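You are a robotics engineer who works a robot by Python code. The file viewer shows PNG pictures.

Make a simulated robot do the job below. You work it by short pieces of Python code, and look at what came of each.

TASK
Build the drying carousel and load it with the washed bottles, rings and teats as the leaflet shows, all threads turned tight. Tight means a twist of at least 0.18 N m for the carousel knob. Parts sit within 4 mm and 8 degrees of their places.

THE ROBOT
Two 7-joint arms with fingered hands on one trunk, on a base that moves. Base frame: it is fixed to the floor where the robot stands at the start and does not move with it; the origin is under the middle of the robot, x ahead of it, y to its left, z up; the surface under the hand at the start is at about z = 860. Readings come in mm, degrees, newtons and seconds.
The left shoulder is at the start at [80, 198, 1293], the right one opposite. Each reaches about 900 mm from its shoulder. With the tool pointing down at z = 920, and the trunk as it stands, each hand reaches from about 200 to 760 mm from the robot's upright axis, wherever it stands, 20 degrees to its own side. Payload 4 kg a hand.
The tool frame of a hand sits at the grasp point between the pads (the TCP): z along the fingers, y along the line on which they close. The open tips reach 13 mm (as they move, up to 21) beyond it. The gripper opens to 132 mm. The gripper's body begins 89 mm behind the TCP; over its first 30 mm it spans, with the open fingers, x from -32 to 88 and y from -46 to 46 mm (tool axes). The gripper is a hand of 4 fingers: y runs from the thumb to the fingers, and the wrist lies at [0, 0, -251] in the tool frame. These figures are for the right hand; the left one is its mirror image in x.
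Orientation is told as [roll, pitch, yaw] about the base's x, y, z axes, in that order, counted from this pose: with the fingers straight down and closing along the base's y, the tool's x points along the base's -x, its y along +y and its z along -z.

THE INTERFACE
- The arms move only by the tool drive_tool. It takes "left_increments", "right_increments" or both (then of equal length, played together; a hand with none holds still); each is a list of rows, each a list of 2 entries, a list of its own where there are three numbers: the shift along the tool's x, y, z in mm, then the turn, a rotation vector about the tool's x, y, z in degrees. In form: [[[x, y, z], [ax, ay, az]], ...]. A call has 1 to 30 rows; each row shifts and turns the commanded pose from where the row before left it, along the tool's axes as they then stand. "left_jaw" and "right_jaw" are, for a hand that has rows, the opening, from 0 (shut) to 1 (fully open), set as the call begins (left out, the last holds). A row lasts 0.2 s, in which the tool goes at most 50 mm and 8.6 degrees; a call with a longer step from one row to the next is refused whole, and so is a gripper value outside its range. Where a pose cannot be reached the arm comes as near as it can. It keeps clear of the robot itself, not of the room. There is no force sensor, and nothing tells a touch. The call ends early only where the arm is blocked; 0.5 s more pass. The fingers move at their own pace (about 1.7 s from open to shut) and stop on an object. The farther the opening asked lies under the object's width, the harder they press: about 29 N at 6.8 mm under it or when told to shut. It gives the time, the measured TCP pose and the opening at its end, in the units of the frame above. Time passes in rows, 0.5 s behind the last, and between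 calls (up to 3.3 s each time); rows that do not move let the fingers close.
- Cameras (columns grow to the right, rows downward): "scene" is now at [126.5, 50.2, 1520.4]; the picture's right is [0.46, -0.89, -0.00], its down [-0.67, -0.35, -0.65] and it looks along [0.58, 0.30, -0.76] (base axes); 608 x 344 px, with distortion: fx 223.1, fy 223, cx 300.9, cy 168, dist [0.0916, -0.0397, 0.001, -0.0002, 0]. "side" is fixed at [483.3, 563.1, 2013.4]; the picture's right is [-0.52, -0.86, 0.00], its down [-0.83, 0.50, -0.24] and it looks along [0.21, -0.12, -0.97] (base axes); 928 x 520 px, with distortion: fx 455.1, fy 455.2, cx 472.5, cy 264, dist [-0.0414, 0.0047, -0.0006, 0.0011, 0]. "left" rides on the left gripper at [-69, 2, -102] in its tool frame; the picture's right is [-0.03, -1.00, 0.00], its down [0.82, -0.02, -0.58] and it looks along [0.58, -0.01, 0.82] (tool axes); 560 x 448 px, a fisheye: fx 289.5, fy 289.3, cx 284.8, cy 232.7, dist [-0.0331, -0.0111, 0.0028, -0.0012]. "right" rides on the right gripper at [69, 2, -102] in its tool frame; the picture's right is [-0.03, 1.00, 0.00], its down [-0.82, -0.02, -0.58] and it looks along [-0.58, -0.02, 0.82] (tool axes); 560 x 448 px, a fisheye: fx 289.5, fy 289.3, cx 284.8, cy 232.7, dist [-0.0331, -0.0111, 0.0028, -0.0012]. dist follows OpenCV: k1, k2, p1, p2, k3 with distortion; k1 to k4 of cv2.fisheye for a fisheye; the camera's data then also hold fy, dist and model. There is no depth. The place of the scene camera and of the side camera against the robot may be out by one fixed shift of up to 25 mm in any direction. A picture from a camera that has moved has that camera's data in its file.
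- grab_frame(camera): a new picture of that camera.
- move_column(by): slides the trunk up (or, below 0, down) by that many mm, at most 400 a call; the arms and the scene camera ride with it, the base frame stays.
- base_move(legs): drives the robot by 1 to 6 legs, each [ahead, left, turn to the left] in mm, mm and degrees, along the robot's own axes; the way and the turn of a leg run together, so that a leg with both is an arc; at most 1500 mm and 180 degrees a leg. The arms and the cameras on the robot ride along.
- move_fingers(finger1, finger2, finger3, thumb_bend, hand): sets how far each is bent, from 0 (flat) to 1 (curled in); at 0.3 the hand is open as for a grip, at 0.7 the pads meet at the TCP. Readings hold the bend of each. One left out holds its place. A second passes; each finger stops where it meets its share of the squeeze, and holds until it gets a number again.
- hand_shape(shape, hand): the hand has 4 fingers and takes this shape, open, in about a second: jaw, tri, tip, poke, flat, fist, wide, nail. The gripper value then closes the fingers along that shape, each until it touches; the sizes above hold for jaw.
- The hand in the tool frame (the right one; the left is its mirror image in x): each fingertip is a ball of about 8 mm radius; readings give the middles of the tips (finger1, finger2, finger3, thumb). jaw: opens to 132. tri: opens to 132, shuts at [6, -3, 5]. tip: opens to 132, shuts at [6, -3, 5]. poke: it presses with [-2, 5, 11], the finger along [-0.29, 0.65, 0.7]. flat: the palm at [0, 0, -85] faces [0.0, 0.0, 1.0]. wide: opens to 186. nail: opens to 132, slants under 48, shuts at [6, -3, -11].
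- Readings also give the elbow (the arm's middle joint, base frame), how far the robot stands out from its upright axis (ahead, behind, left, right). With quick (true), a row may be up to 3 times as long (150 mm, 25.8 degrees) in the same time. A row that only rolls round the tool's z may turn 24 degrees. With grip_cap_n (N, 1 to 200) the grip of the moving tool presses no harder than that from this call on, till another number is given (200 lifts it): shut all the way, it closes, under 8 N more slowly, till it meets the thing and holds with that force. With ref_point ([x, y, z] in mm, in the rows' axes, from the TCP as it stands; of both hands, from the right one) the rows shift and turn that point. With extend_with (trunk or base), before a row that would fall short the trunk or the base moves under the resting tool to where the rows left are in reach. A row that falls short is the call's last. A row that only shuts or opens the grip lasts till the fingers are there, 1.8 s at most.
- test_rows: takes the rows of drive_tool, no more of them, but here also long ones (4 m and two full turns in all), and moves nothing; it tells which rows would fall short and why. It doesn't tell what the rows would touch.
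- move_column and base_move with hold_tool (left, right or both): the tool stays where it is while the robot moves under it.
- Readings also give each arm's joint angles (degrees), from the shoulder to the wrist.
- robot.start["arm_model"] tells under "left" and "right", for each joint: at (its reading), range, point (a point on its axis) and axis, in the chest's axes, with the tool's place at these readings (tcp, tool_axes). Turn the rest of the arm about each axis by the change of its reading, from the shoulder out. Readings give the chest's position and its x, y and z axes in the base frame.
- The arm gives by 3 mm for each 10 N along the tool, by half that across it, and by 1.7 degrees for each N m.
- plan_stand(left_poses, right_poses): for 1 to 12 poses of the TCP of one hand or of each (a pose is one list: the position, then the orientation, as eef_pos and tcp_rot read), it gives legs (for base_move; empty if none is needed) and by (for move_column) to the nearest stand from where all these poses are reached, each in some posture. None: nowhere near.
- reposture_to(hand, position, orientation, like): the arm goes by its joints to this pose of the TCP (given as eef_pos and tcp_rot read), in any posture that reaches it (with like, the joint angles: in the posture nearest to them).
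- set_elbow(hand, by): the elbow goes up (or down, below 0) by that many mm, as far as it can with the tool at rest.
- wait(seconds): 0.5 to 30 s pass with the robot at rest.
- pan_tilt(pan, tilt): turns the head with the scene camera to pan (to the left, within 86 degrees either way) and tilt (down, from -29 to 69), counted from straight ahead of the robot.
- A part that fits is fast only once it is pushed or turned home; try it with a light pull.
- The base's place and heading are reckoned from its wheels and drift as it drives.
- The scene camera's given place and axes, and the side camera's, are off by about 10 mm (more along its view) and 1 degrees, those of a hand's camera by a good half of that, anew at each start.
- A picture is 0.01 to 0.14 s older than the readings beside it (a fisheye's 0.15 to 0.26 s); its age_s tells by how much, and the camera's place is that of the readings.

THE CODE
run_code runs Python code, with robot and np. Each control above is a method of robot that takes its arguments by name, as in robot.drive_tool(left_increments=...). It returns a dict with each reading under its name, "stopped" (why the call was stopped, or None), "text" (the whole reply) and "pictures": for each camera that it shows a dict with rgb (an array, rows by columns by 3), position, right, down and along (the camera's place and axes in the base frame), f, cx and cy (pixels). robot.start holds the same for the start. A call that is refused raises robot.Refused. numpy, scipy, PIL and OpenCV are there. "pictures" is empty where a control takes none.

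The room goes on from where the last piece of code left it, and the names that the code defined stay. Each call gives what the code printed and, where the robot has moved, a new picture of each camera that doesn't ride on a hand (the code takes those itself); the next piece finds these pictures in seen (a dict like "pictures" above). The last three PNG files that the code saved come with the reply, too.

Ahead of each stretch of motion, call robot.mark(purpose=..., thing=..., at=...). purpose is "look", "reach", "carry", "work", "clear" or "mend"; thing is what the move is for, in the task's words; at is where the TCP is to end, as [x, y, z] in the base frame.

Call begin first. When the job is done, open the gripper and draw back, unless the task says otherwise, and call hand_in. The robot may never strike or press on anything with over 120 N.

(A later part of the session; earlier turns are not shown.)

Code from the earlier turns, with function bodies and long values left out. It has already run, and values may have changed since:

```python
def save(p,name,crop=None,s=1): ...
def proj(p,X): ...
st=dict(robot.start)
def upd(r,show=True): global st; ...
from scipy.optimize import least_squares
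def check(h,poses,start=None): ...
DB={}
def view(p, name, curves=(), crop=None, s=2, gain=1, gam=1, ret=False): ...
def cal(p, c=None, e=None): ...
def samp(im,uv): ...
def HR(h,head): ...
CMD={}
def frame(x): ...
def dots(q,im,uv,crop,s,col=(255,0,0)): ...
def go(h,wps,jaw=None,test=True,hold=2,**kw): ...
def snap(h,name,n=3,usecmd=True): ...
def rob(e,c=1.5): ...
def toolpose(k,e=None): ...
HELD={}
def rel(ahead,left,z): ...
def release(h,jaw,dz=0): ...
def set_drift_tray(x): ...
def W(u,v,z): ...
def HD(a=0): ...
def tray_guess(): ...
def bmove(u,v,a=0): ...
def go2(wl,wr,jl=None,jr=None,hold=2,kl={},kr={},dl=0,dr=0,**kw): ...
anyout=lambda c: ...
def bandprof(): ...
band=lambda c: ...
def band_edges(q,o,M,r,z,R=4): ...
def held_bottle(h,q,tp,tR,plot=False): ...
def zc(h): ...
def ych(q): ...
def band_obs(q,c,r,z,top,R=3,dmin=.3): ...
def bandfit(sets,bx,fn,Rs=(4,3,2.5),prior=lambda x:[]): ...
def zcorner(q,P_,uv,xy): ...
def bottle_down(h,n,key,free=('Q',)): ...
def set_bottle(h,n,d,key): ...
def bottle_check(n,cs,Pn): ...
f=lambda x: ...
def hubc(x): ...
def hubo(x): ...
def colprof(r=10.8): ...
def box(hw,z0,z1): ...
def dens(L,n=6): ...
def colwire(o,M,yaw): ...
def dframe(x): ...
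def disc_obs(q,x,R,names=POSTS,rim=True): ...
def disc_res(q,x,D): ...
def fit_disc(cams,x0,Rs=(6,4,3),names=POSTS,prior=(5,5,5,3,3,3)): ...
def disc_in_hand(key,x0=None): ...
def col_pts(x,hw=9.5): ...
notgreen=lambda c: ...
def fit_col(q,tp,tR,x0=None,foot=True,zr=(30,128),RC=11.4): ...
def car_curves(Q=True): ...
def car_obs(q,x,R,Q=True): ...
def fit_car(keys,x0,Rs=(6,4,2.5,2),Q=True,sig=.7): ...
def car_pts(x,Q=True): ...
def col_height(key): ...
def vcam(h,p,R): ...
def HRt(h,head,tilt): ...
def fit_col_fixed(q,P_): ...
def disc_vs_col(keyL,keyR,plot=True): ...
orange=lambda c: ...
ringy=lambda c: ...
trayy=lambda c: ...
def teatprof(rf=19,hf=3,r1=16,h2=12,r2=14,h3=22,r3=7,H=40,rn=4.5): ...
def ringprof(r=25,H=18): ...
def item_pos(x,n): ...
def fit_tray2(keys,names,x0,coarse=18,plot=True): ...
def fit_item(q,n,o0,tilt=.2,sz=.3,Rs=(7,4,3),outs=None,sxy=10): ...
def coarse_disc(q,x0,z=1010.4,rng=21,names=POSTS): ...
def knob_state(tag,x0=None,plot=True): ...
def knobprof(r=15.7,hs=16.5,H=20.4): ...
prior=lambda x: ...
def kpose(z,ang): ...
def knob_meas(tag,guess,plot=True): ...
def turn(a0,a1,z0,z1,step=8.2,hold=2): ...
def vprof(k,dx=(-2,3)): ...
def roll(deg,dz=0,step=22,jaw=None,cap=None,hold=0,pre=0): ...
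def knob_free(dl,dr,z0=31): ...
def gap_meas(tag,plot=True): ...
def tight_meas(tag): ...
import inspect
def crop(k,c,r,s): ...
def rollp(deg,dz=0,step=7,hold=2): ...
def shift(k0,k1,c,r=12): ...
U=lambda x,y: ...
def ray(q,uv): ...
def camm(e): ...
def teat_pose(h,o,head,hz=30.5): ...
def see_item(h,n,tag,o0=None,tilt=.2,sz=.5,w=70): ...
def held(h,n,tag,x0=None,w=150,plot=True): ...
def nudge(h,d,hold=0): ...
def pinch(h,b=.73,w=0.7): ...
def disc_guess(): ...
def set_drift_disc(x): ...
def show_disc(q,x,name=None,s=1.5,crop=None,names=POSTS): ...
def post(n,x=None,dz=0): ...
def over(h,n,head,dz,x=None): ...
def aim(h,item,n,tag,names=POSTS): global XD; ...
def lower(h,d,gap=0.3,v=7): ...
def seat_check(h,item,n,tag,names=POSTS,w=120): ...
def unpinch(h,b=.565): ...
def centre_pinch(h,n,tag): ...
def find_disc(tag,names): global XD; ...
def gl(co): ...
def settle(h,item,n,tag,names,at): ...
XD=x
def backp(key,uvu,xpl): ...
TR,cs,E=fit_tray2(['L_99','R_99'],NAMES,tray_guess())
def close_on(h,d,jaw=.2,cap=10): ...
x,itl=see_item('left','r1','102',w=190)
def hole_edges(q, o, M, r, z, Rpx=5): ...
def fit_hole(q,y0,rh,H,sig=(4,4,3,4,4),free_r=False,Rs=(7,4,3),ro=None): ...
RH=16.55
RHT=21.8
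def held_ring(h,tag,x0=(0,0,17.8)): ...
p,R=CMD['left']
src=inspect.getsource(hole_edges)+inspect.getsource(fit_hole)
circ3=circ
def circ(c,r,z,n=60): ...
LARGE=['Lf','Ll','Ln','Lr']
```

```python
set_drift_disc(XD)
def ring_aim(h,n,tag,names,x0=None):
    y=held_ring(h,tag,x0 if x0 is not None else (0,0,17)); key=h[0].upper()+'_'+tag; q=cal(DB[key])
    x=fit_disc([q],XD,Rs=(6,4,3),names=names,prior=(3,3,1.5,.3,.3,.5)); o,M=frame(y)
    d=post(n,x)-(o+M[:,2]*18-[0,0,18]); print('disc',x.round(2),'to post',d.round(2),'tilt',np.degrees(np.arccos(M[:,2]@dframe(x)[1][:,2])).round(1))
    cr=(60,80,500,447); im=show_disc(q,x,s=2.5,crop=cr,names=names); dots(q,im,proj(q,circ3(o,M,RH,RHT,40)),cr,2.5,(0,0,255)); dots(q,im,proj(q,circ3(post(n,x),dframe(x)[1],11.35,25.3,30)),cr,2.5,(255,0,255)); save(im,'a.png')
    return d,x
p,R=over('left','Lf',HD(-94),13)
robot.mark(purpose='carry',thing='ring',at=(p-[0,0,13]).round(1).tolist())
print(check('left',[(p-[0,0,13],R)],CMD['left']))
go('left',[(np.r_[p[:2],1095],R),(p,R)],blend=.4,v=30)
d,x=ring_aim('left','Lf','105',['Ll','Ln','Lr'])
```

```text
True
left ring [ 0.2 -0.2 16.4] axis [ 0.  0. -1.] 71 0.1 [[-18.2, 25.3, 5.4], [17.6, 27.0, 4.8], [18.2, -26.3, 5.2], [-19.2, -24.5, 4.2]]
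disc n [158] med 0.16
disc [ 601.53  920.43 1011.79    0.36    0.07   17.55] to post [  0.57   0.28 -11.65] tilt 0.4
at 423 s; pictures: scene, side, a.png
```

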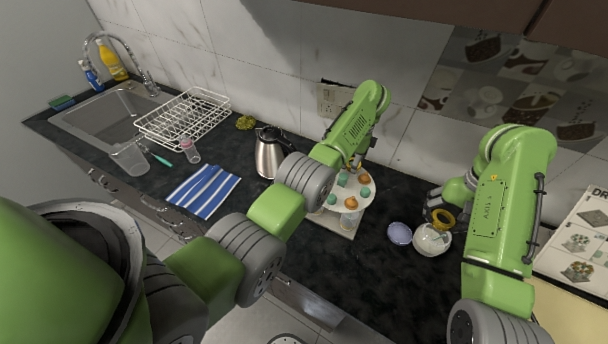

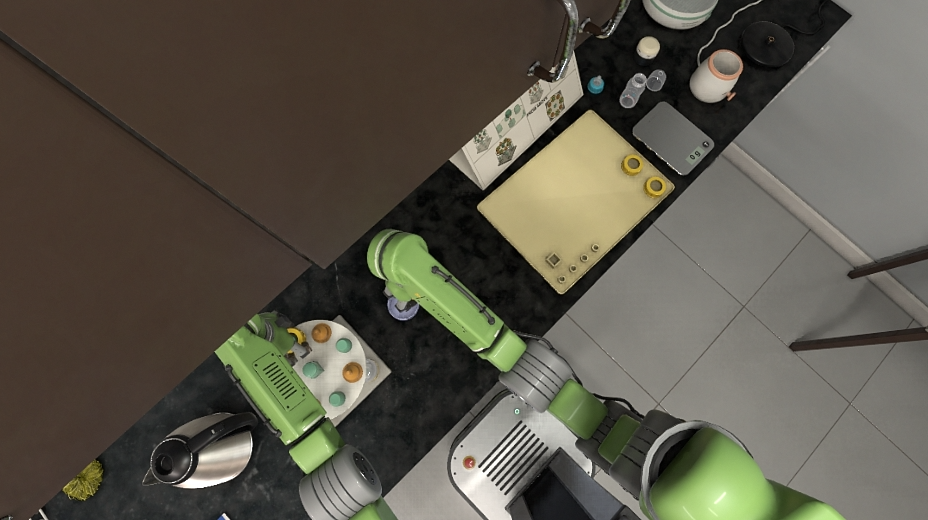

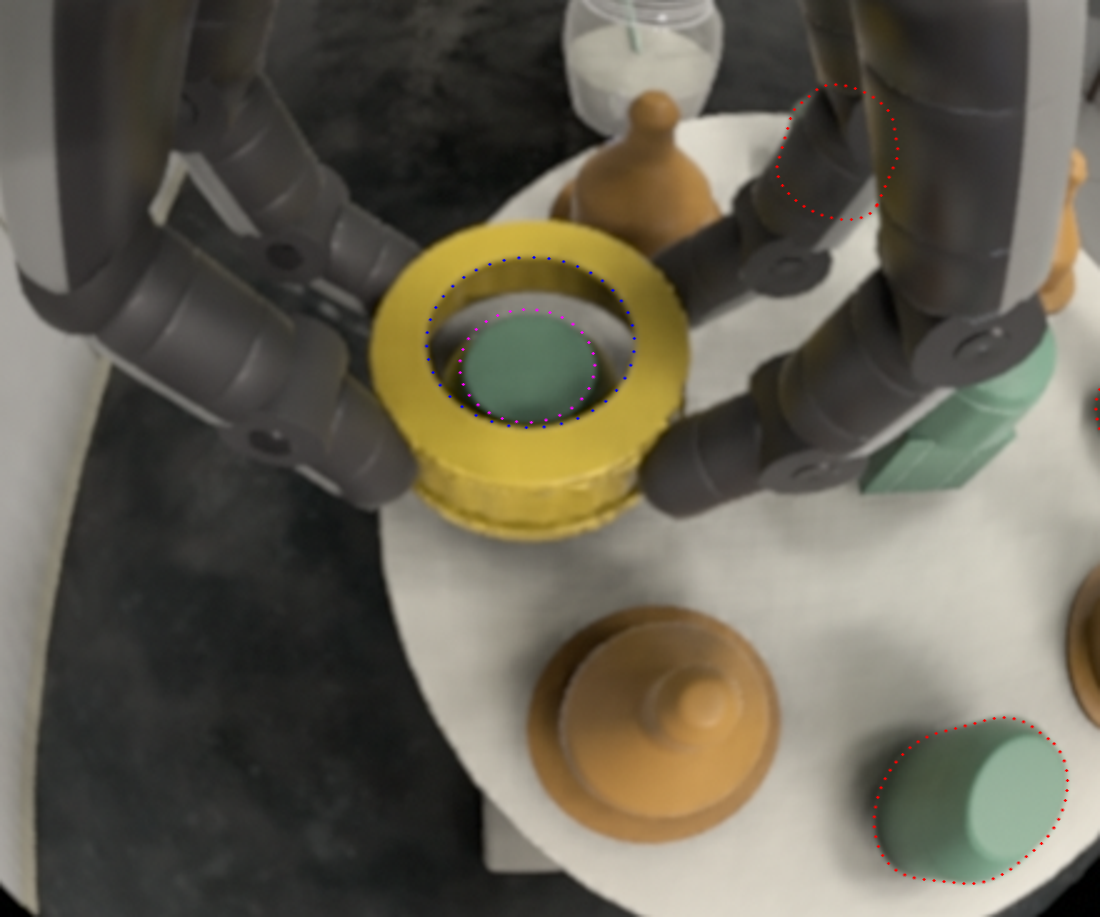

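```python
XD=x
lower('left',d,gap=0,v=6)
d,x=ring_aim('left','Lf','106',['Ll','Ln','Lr'])
```

```text
left ring [ 0.2 -0.1 16.5] axis [-0.  0. -1.] 72 0.09 [[-18.2, 25.3, 5.4], [17.6, 27.0, 4.8], [17.8, -26.9, 3.9], [-19.2, -24.5, 4.2]]
disc n [166] med 0.15
disc [ 601.52  919.84 1011.3     0.32    0.02   17.45] to post [ 0.17 -0.27 -0.35] tilt 0.4
at 424 s; pictures: scene, side, a.png
```

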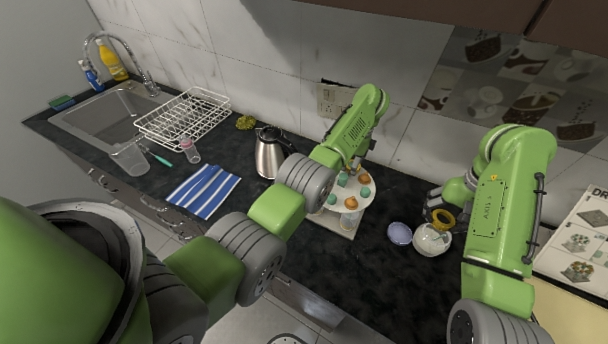

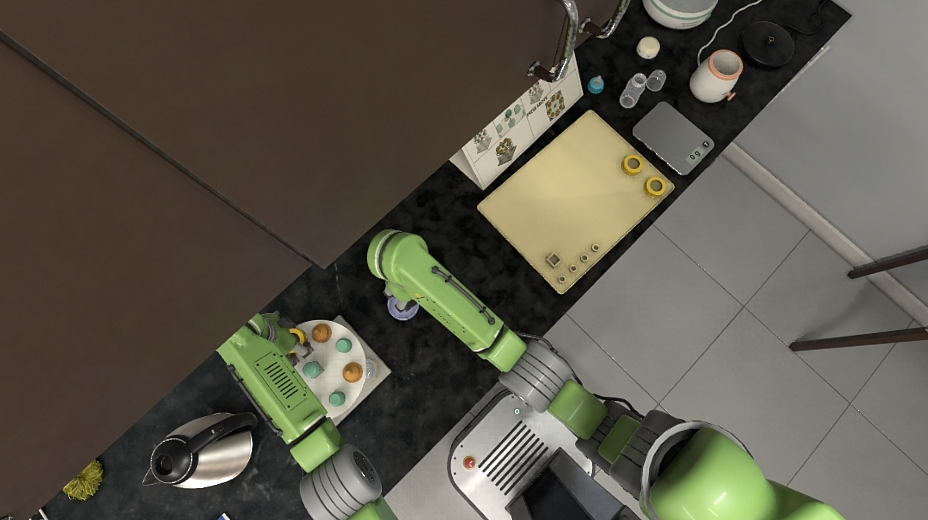

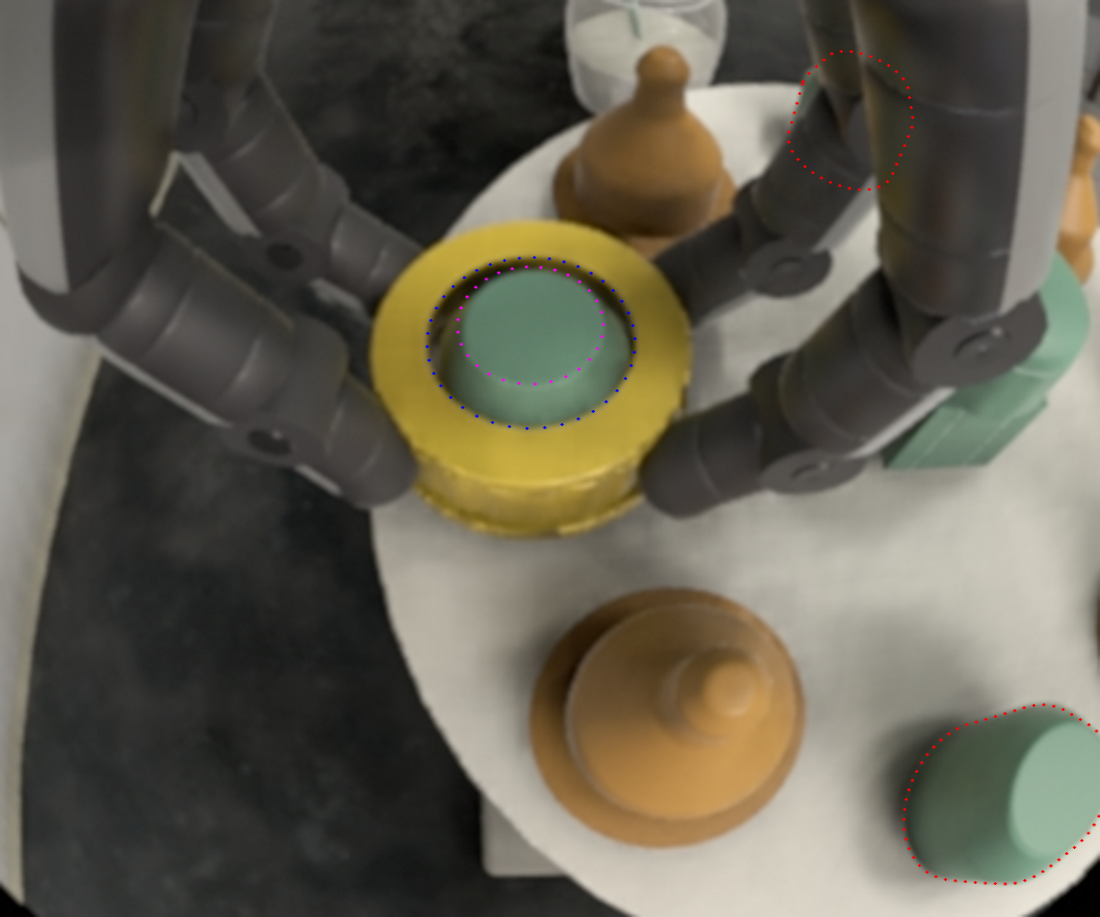

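```python
robot.mark(purpose='clear',thing='ring',at=W(765,760,1088).round(0).tolist())
release('left',.42); print(st['left_fingertips'])
d,x=ring_aim('left','Lf','107',['Ll','Ln','Lr'])
```

```text
[[-18.0, 36.0, 6.3], [17.6, 34.8, 4.7], [17.3, -36.1, 4.2], [-18.9, -35.3, 5.4]]
left ring [-0.8  0.3 17.4] axis [-0. -0. -1.] 72 0.1 [[-18.0, 36.0, 6.3], [17.6, 34.8, 4.7], [17.3, -36.1, 4.2], [-18.9, -35.3, 5.4]]
disc n [166] med 0.15
disc [ 601.18  920.08 1011.23    0.31    0.04   17.47] to post [ 0.4  -0.83  0.4 ] tilt 0.5
at 426 s; pictures: scene, side, a.png
```

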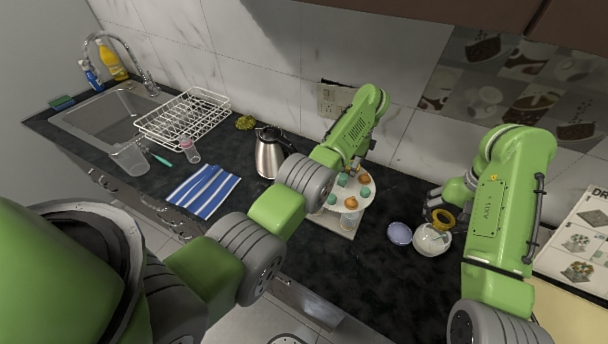

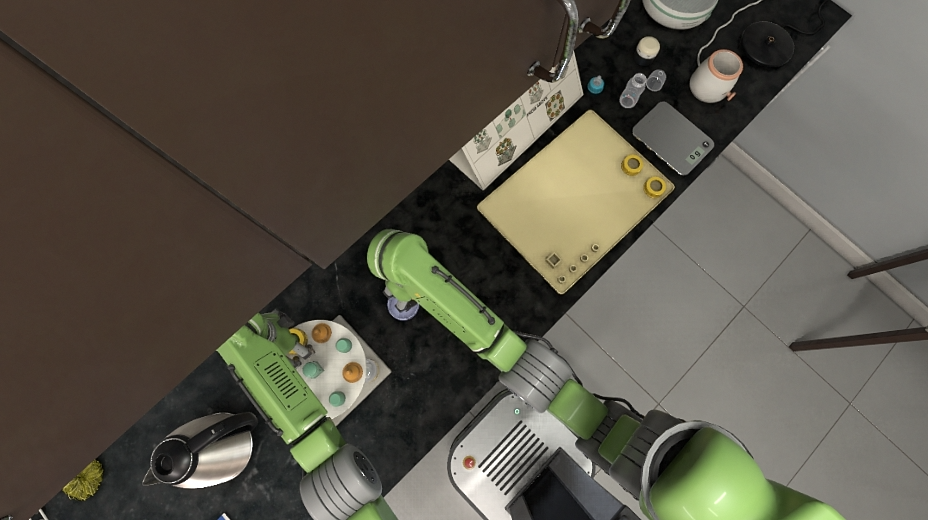

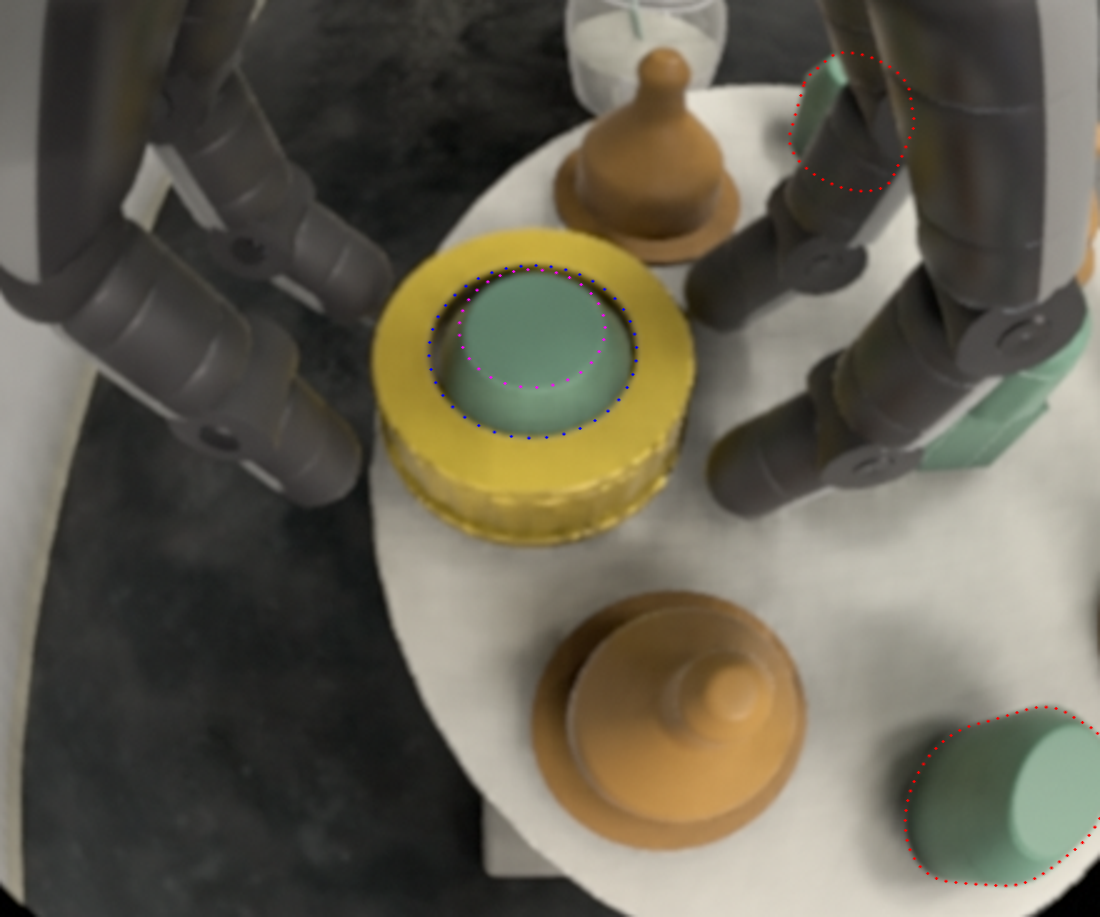

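```python
XD=x; p,R=CMD['left']; pr,Rr=over('right','Lr',HD(-4),13)
robot.mark(purpose='carry',thing='ring',at=(pr-[0,0,13]).round(1).tolist())
go2([(p+[0,0,58],R),(rel(535,235,1090),HR('left',HD(-50)))],[(np.r_[pr[:2],1088],Rr),(pr,Rr)],kl=dict(blend=.3,v=35),kr=dict(blend=.4,v=33),dr=4)
d,x=ring_aim('right','Lr','108',['Ll','Ln'])
```

```text
right ring [ 1.4  0.5 16.3] axis [-0.    0.01 -1.  ] 72 0.1 [[17.9, 26.9, 5.0], [-17.5, 26.1, 4.9], [-17.5, -25.8, 5.4], [18.9, -24.7, 5.6]]
disc n [147] med 0.18
disc [ 600.36  919.07 1010.84   -0.14    0.21   17.86] to post [ -0.52  -0.65 -13.41] tilt 0.6
at 430 s; pictures: scene, side, a.png
```

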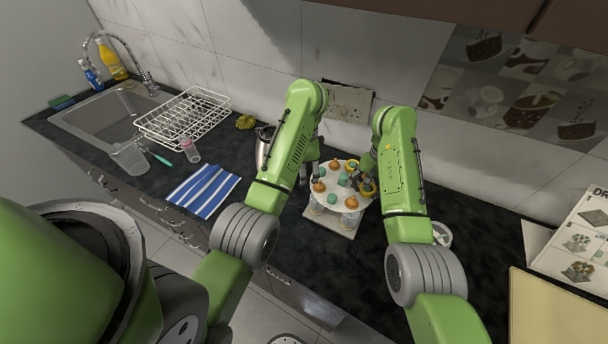

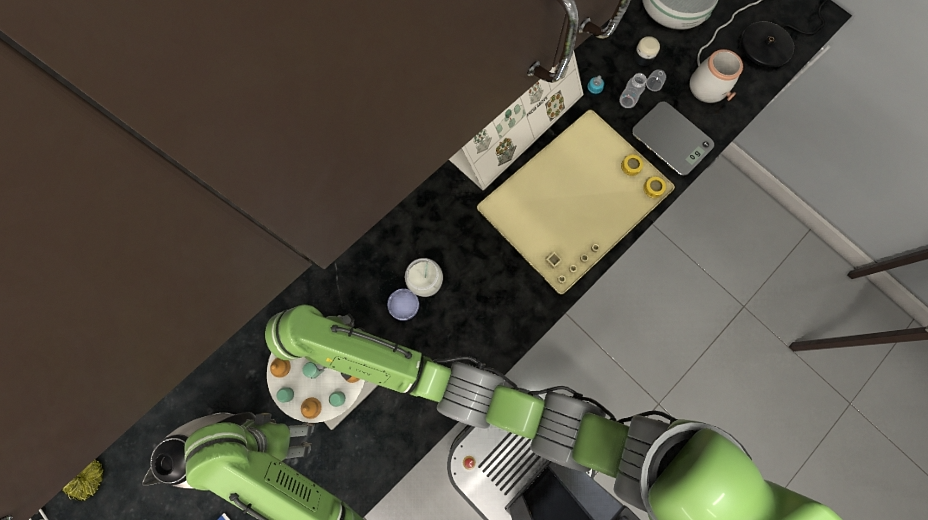

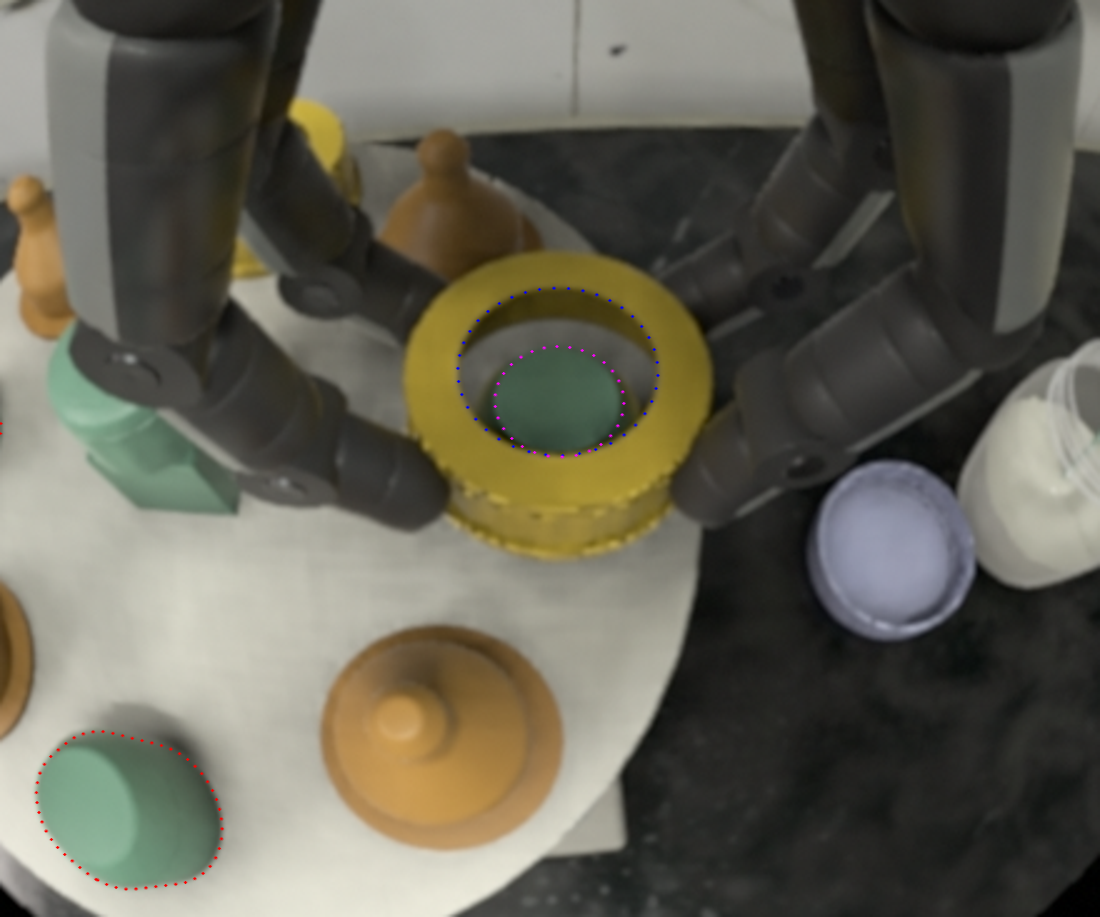

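```python
XD=x
lower('right',d,gap=0,v=6)
d,x=ring_aim('right','Lr','109',['Ll','Ln'])
if abs(d[2])<2.2 and np.hypot(*d[:2])<2.5:
    robot.mark(purpose='clear',thing='ring',at=W(760,370,1088).round(0).tolist())
    release('right',.42); d,x=ring_aim('right','Lr','110',['Ll','Ln'])
```

```text
right ring [ 1.5  0.4 16.3] axis [-0.01  0.02 -1.  ] 72 0.08 [[17.9, 26.9, 5.0], [-17.5, 26.1, 4.9], [-18.6, -25.1, 4.1], [18.9, -24.7, 5.6]]
disc n [158] med 0.17
disc [ 600.65  919.79 1010.58   -0.28    0.32   18.04] to post [ 0.6   1.43 -0.59] tilt 0.7
right ring [ 1.9  1.4 16.8] axis [-0.    0.01 -1.  ] 72 0.09 [[18.5, 35.6, 5.5], [-18.4, 35.8, 5.4], [-18.3, -35.4, 4.7], [19.5, -35.3, 5.3]]
disc n [163] med 0.16
disc [ 600.44  920.   1010.64   -0.27    0.36   18.05] to post [0.98 1.16 0.05] tilt 0.4
at 433 s; pictures: scene, side, a.png
```

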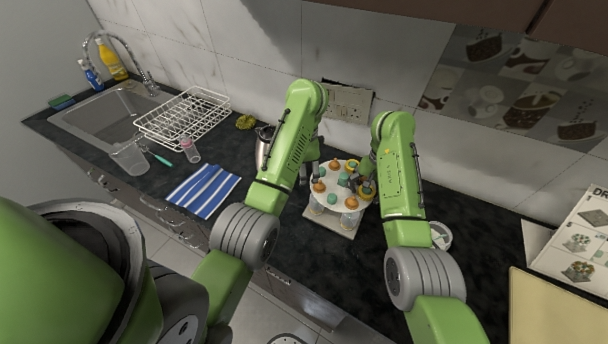

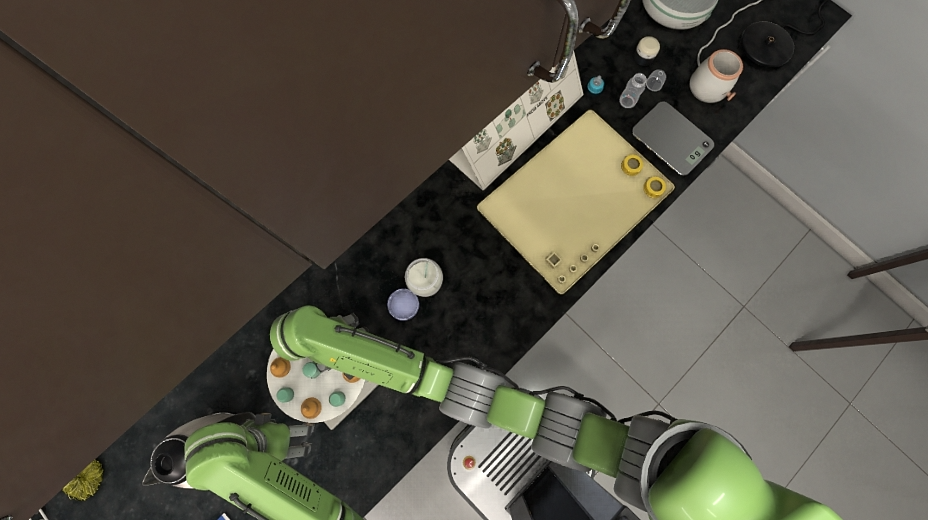

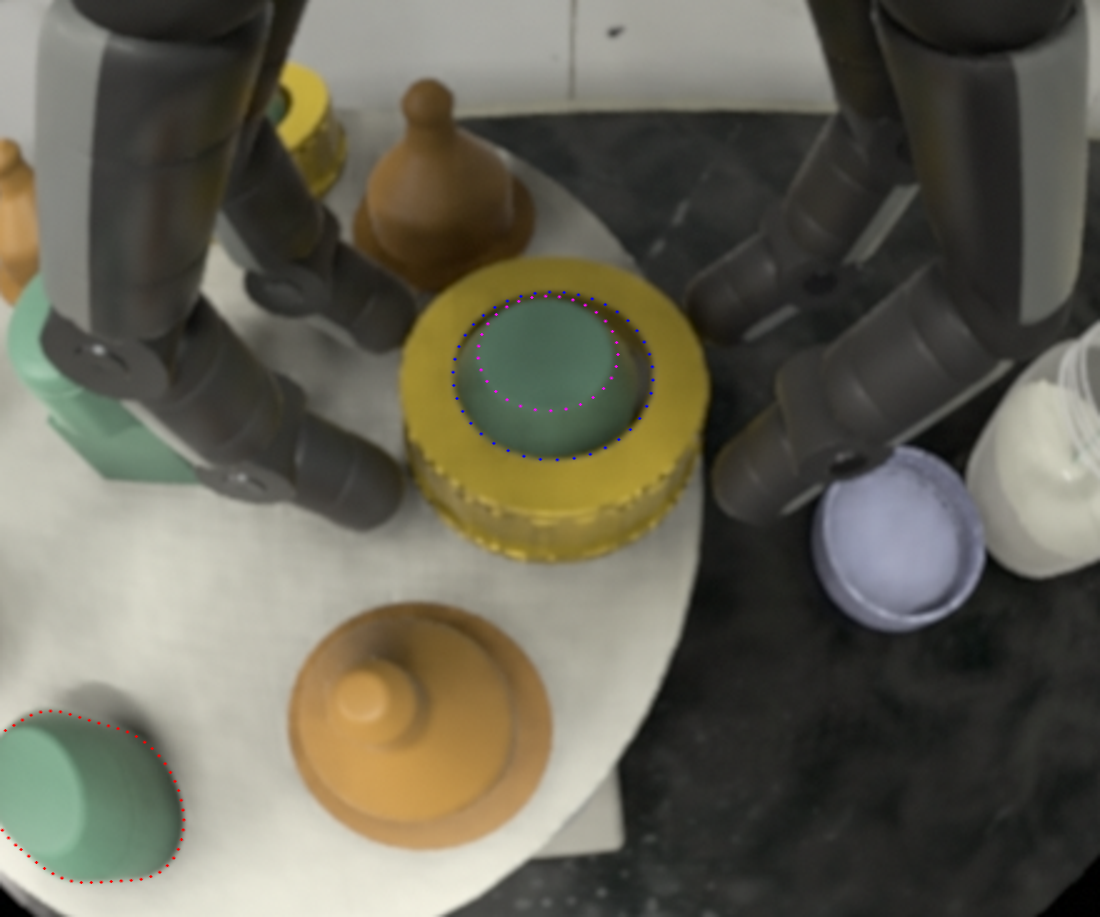

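```python
set_drift_disc(XD); p,R=CMD['right']
robot.mark(purpose='reach',thing='rings',at=W(684,-279,882).round(0).tolist())
go2([(rel(510,110,1090),HR('left',HD(-50)))],[(p+[0,0,56],R),(rel(515,-160,1088),HR('right',HD(0)))],kr=dict(blend=.3,v=40),dl=3,hold=0)
bmove(215,-120); upd(robot.wait(seconds=.5))
snap('left','L_111'); snap('right','R_111'); CMD['left']=toolpose('L_111'); CMD['right']=toolpose('R_111')
NAMES=['r2','r3']
TR,cs,E=fit_tray2(['L_111','R_111'],NAMES,tray_guess(),coarse=22); print(tray_guess())
```

```text
base [ 218.75 -118.23] 1.3 t 439.9
tray [ 18.92 100.38   9.16] n 108 med px 0.24 e [[0.2, -0.2, 0.1], [-0.2, 0.2, -0.1]]
[32.46 84.01  8.32]
at 440 s; pictures: scene, side, a.png
```

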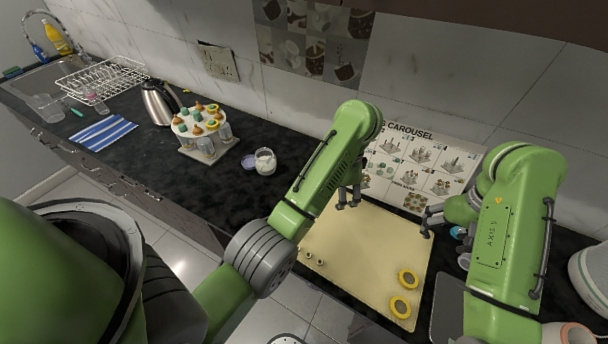

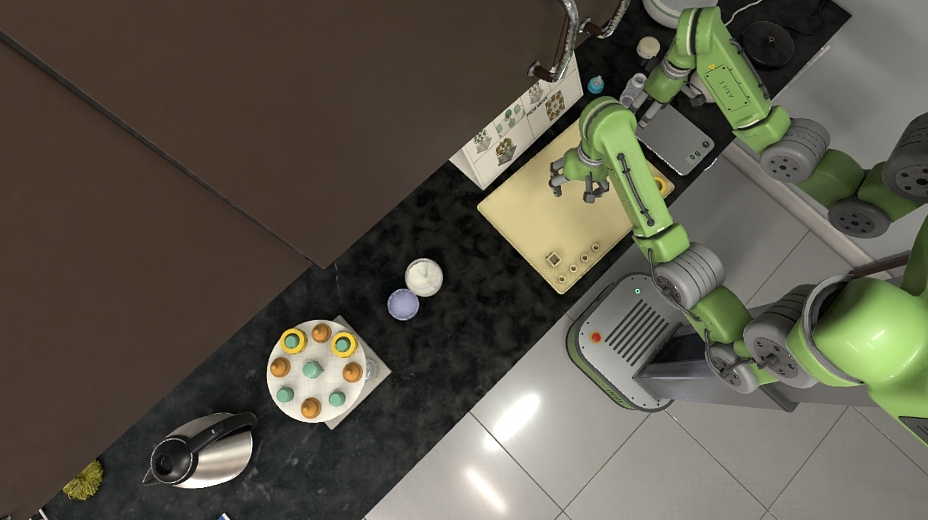

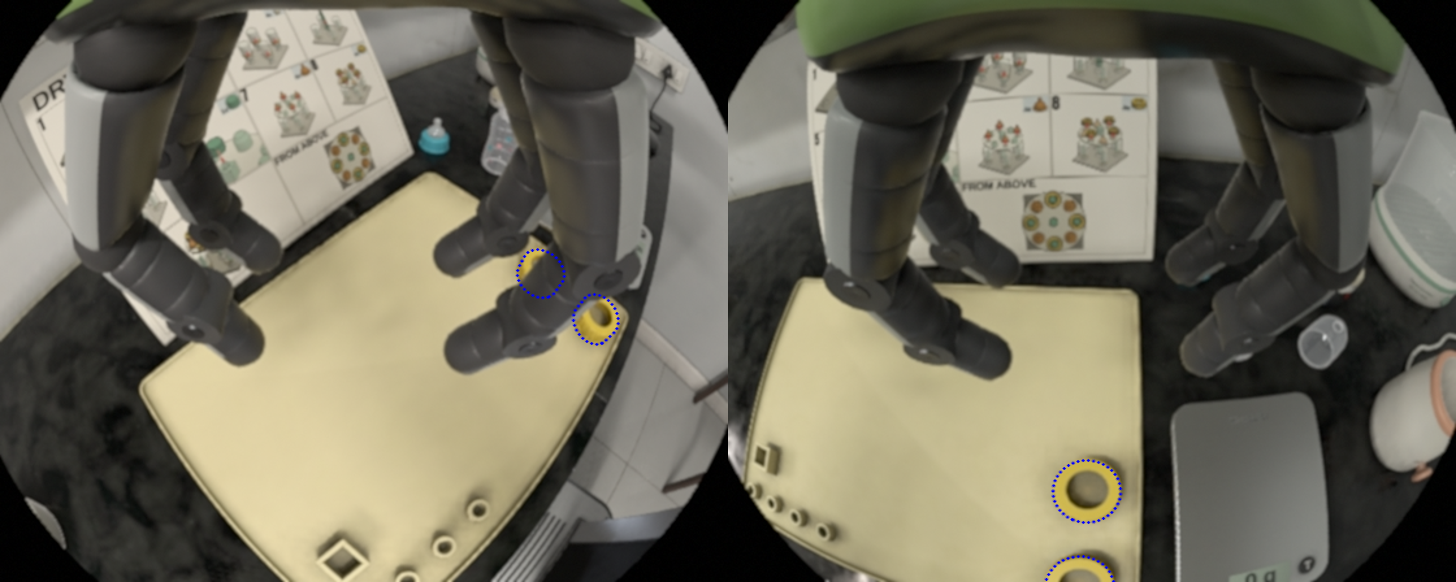

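```python
set_drift_tray(TR)
def ring_grab(h,n,tag):
    key=h[0].upper()+'_'+tag; q=snap(h,key); tp,tR=toolpose(key)
    y,m,e=fit_hole(q,np.r_[item_pos(TR,n),0,0],RH,RHT,sig=(4,4,1,.2,.2),Rs=(9,5,3)); it=tR.T@(y[:3]-tp); print(n,'in tool',it.round(1),len(m),round(e,2),st[h+'_fingertips'])
    assert np.hypot(*it[:2])<4.5 and e<.4 and len(m)>55
    close_on(h,[it[0]*.8,it[1]*.8,0]); y=held_ring(h,tag+'b'); view(cal(DB[key+'b']),'a.png',crop=(170,120,400,340),s=3,gam=.8)
p=item_pos(TR,'r3')+[0,0,18.8]; R=HR('right',HD())
robot.mark(purpose='reach',thing='ring',at=p.round(1).tolist())
go('right',[(p+[0,0,50],R),(p,R)],blend=.5)
ring_grab('right','r3','112')
```

```text
right off command by [-1.64  1.12  2.32]
r3 in tool [-1.6 -1.6 21. ] 72 0.19 [[18.5, 35.6, 5.5], [-18.4, 35.8, 5.4], [-18.3, -35.4, 4.7], [19.5, -35.3, 5.3]]
closed 38.8 [[18.5, 26.7, 3.8], [-18.4, 25.9, 5.1], [-17.2, -25.6, 5.0], [19.1, -24.8, 4.0]]
right ring [ 1.3  0.8 19. ] axis [-0.01 -0.03 -1.  ] 71 0.09 [[18.5, 26.7, 3.8], [-18.4, 25.9, 5.1], [-17.2, -25.6, 5.0], [19.1, -24.8, 4.0]]
at 444 s; pictures: scene, side, a.png
```

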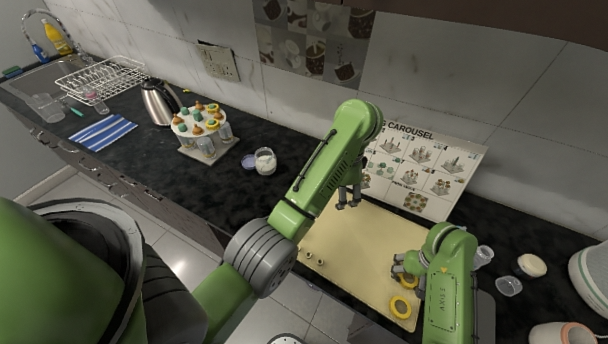

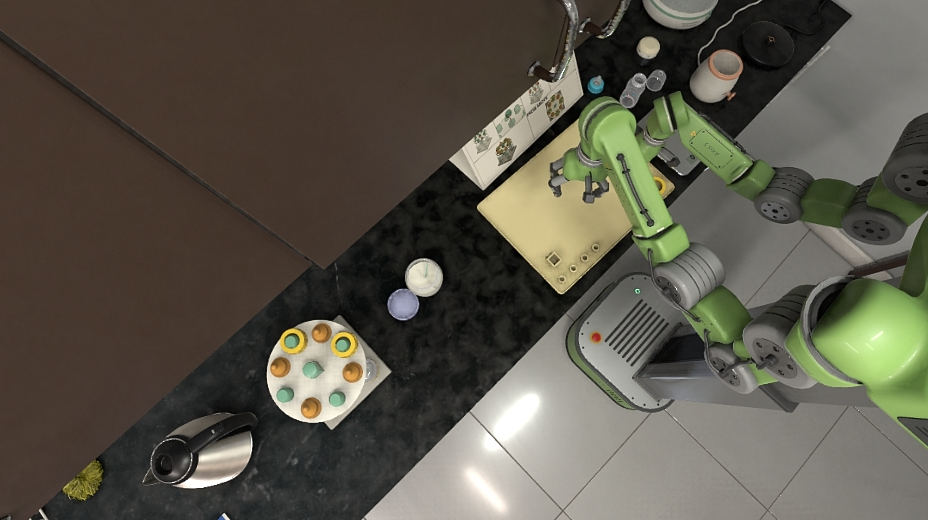

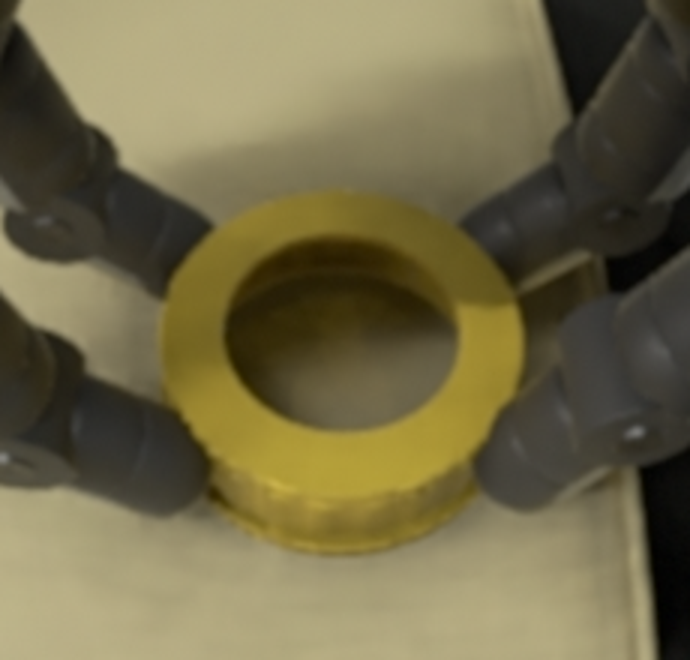

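```python
pl=item_pos(TR,'r2')+[0,1.0,19.0]; Rl=HR('left',HD(-8))
p,R=CMD['right']
robot.mark(purpose='reach',thing='ring',at=pl.round(1).tolist())
go2([(pl+[0,0,60],Rl),(pl,Rl)],[(p+[0,0,12],R),(p+[15,0,125],R),(W(725,-455,1070),HR('right',HD(30)))],kl=dict(blend=.5),kr=dict(blend=.5,v=38),dl=4,dr=0,hold=3)
ring_grab('left','r2','113'); held_ring('right','113',(0,0,19))
```

```text
r2 in tool [ 0.3  1.5 19.3] 72 0.19 [[-18.0, 36.0, 6.3], [17.6, 34.8, 4.7], [17.8, -33.7, 5.7], [-18.9, -35.3, 5.4]]
closed 37.2 [[-17.5, 26.2, 5.4], [17.5, 25.8, 5.0], [18.1, -26.3, 5.0], [-19.4, -24.6, 4.3]]
left ring [-0.9 -0.2 17.3] axis [ 0.    0.02 -1.  ] 72 0.19 [[-17.5, 26.2, 5.4], [17.5, 25.8, 5.0], [18.1, -26.3, 5.0], [-19.4, -24.6, 4.3]]
right ring [ 1.   0.9 18.7] axis [ 0.   -0.02 -1.  ] 71 0.13 [[18.6, 26.2, 5.4], [-18.4, 25.9, 5.1], [-17.2, -25.6, 5.0], [18.7, -25.1, 5.7]]
at 450 s; pictures: scene, side, a.png
```

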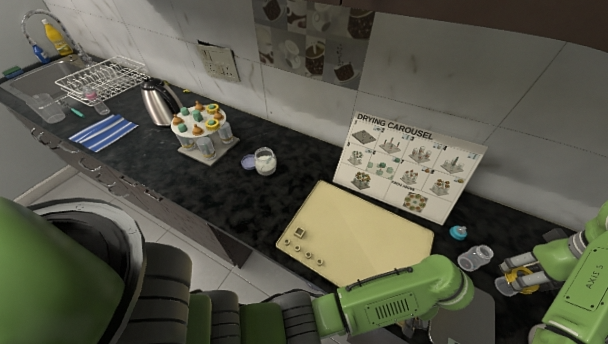

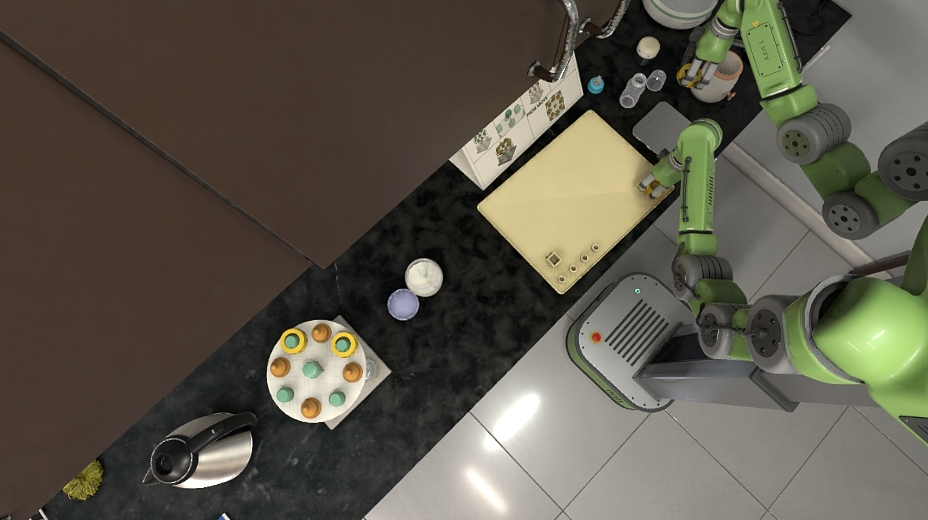

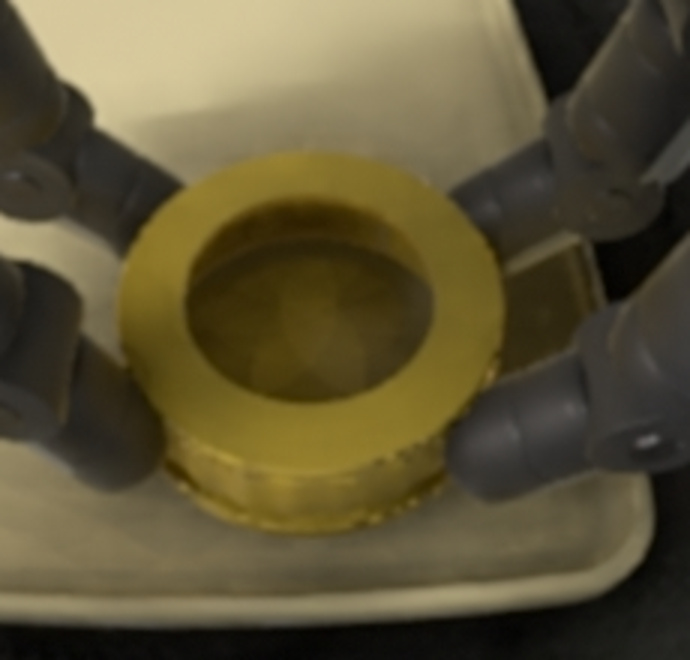

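```python
p,R=CMD['left']
robot.mark(purpose='carry',thing='rings',at=W(851,758,1032).round(0).tolist())
go2([(p+[0,0,12],R),(p+[0,0,70],R),(rel(575,130,1097),HR('left',HD(-4)))],[(rel(550,-150,1090),HR('right',HD(86)))],kl=dict(blend=.6,v=42),dr=5,hold=0)
bmove(205,620); upd(robot.wait(seconds=.5))
held_ring('left','114'); held_ring('right','114',(0,0,19))
find_disc('114',['Ll','Ln']); CMD['left']=toolpose('L_114'); CMD['right']=toolpose('R_114')
```

```text
base [210.65 616.73] 0.0 t 458.1
left ring [-0.7  0.9 16.5] axis [-0.01 -0.   -1.  ] 67 0.18 [[-17.5, 26.2, 5.4], [17.5, 25.8, 5.0], [18.3, -24.8, 5.1], [-18.3, -25.2, 4.6]]
right ring [ 1.4  0.6 18.7] axis [-0.01  0.   -1.  ] 64 0.17 [[18.6, 26.2, 5.4], [-18.4, 25.9, 5.1], [-17.2, -25.6, 5.0], [20.2, -25.3, 4.3]]
[577.39 932.52  18.7 ] [586.39 931.52  19.7 ]
disc n [88, 54] med 0.25
[ 586.53  930.91 1010.94    0.18   -0.13   19.08]
at 459 s; pictures: scene, side, a.png
```

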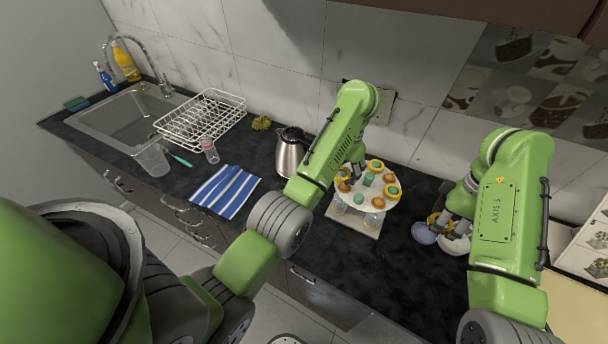

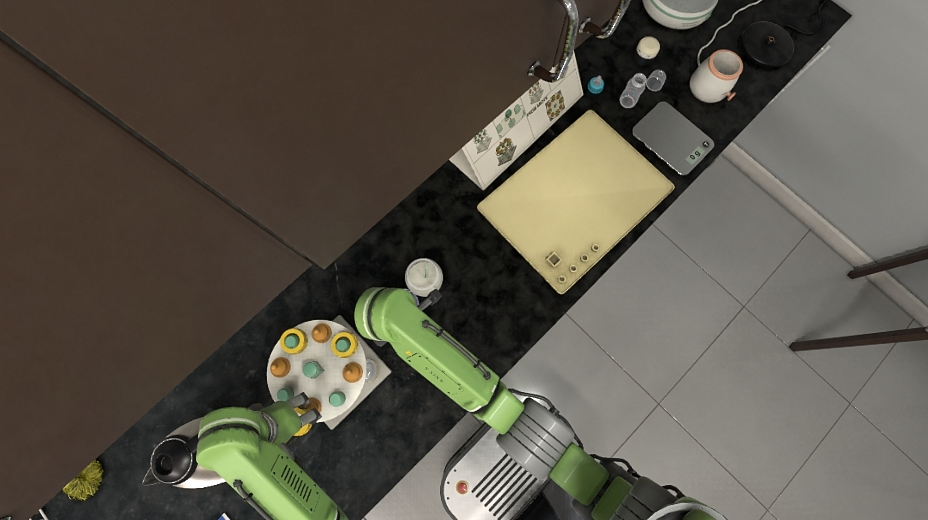

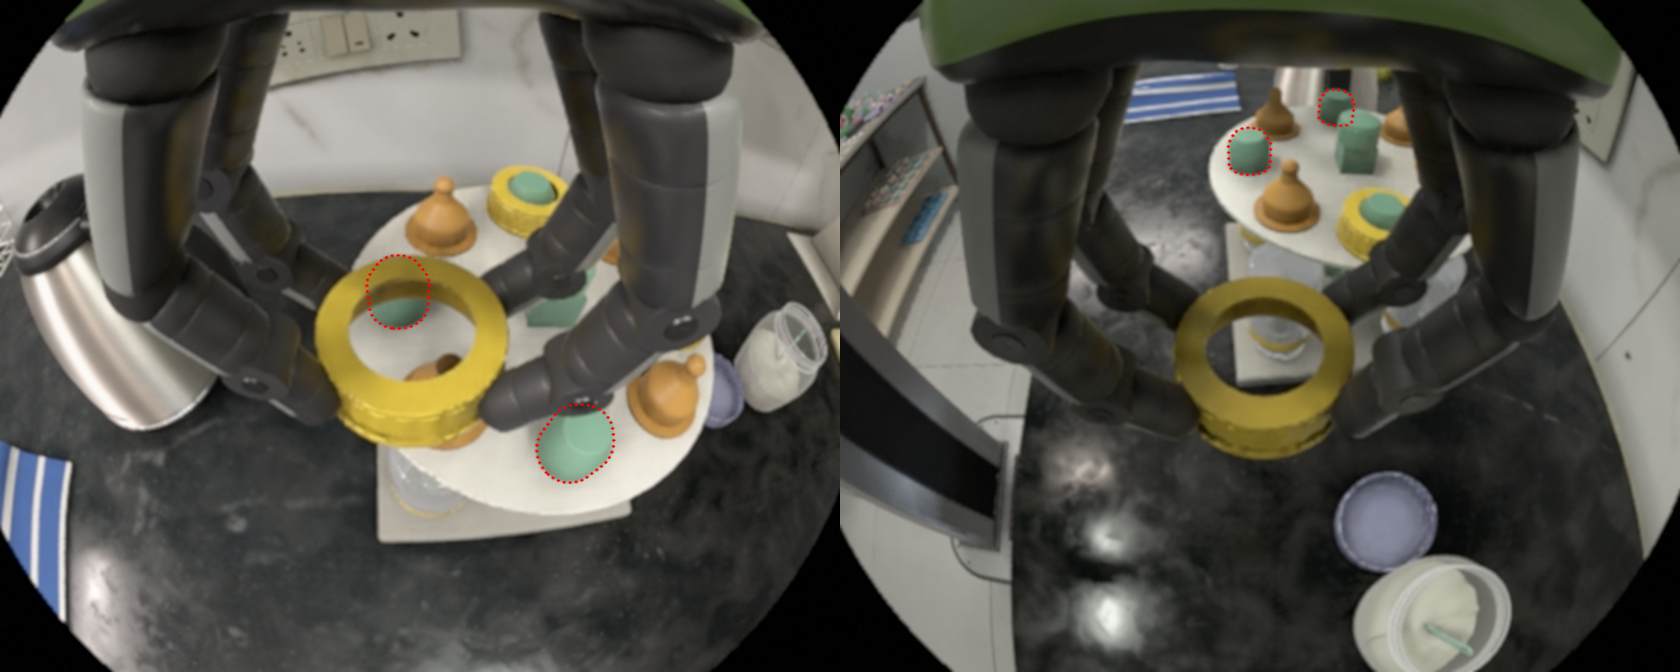

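```python
set_drift_disc(XD)
def ring_aim2(h,n,tag,names,x0=(0,0,17)):
    y=held_ring(h,tag,x0); key=h[0].upper()+'_'+tag; q=cal(DB[key])
    x=fit_disc([q],XD,Rs=(6,4,3),names=names,prior=(2,2,1,.3,.3,.3)); o,M=frame(y)
    yp,m,e=fit_hole(q,np.r_[post(n,x),0,0],11.1,25.3,sig=(2,2,.8,.1,.1),Rs=(4,3,2))
    c=o+M[:,2]*18-[0,0,18]; d=post(n,x)-c; d2=yp[:3]-c
    print('disc',x.round(2),'to post',d.round(2),'direct',d2.round(2),len(m),round(e,2),'tilt',np.degrees(np.arccos(M[2,2])).round(1))
    cr=(60,80,500,447); im=show_disc(q,x,s=2.5,crop=cr,names=names); dots(q,im,proj(q,circ3(o,M,RH,RHT,40)),cr,2.5,(0,0,255)); dots(q,im,proj(q,circ3(yp[:3],np.eye(3),11.1,25.3,30)),cr,2.5,(255,0,255)); save(im,'a.png')
    return d,d2,x
p,R=over('left','Ll',HD(-4),13)
robot.mark(purpose='carry',thing='ring',at=(p-[0,0,13]).round(1).tolist())
go('left',[(np.r_[p[:2],1088],R),(p,R)],blend=.4,v=28)
d,d2,x=ring_aim2('left','Ll','115',['Ln'])
```

```text
left ring [-0.8  0.8 16.5] axis [-0.    0.01 -1.  ] 70 0.16 [[-17.5, 26.2, 5.4], [17.5, 25.8, 5.0], [18.3, -24.8, 5.1], [-18.3, -25.2, 4.6]]
disc n [128] med 0.13
disc [ 586.05  929.93 1012.2    -0.12    0.12   19.04] to post [ -0.44  -0.89 -11.59] direct [ -0.02  -1.55 -11.62] 48 0.16 tilt 0.3
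at 461 s; pictures: scene, side, a.png
```

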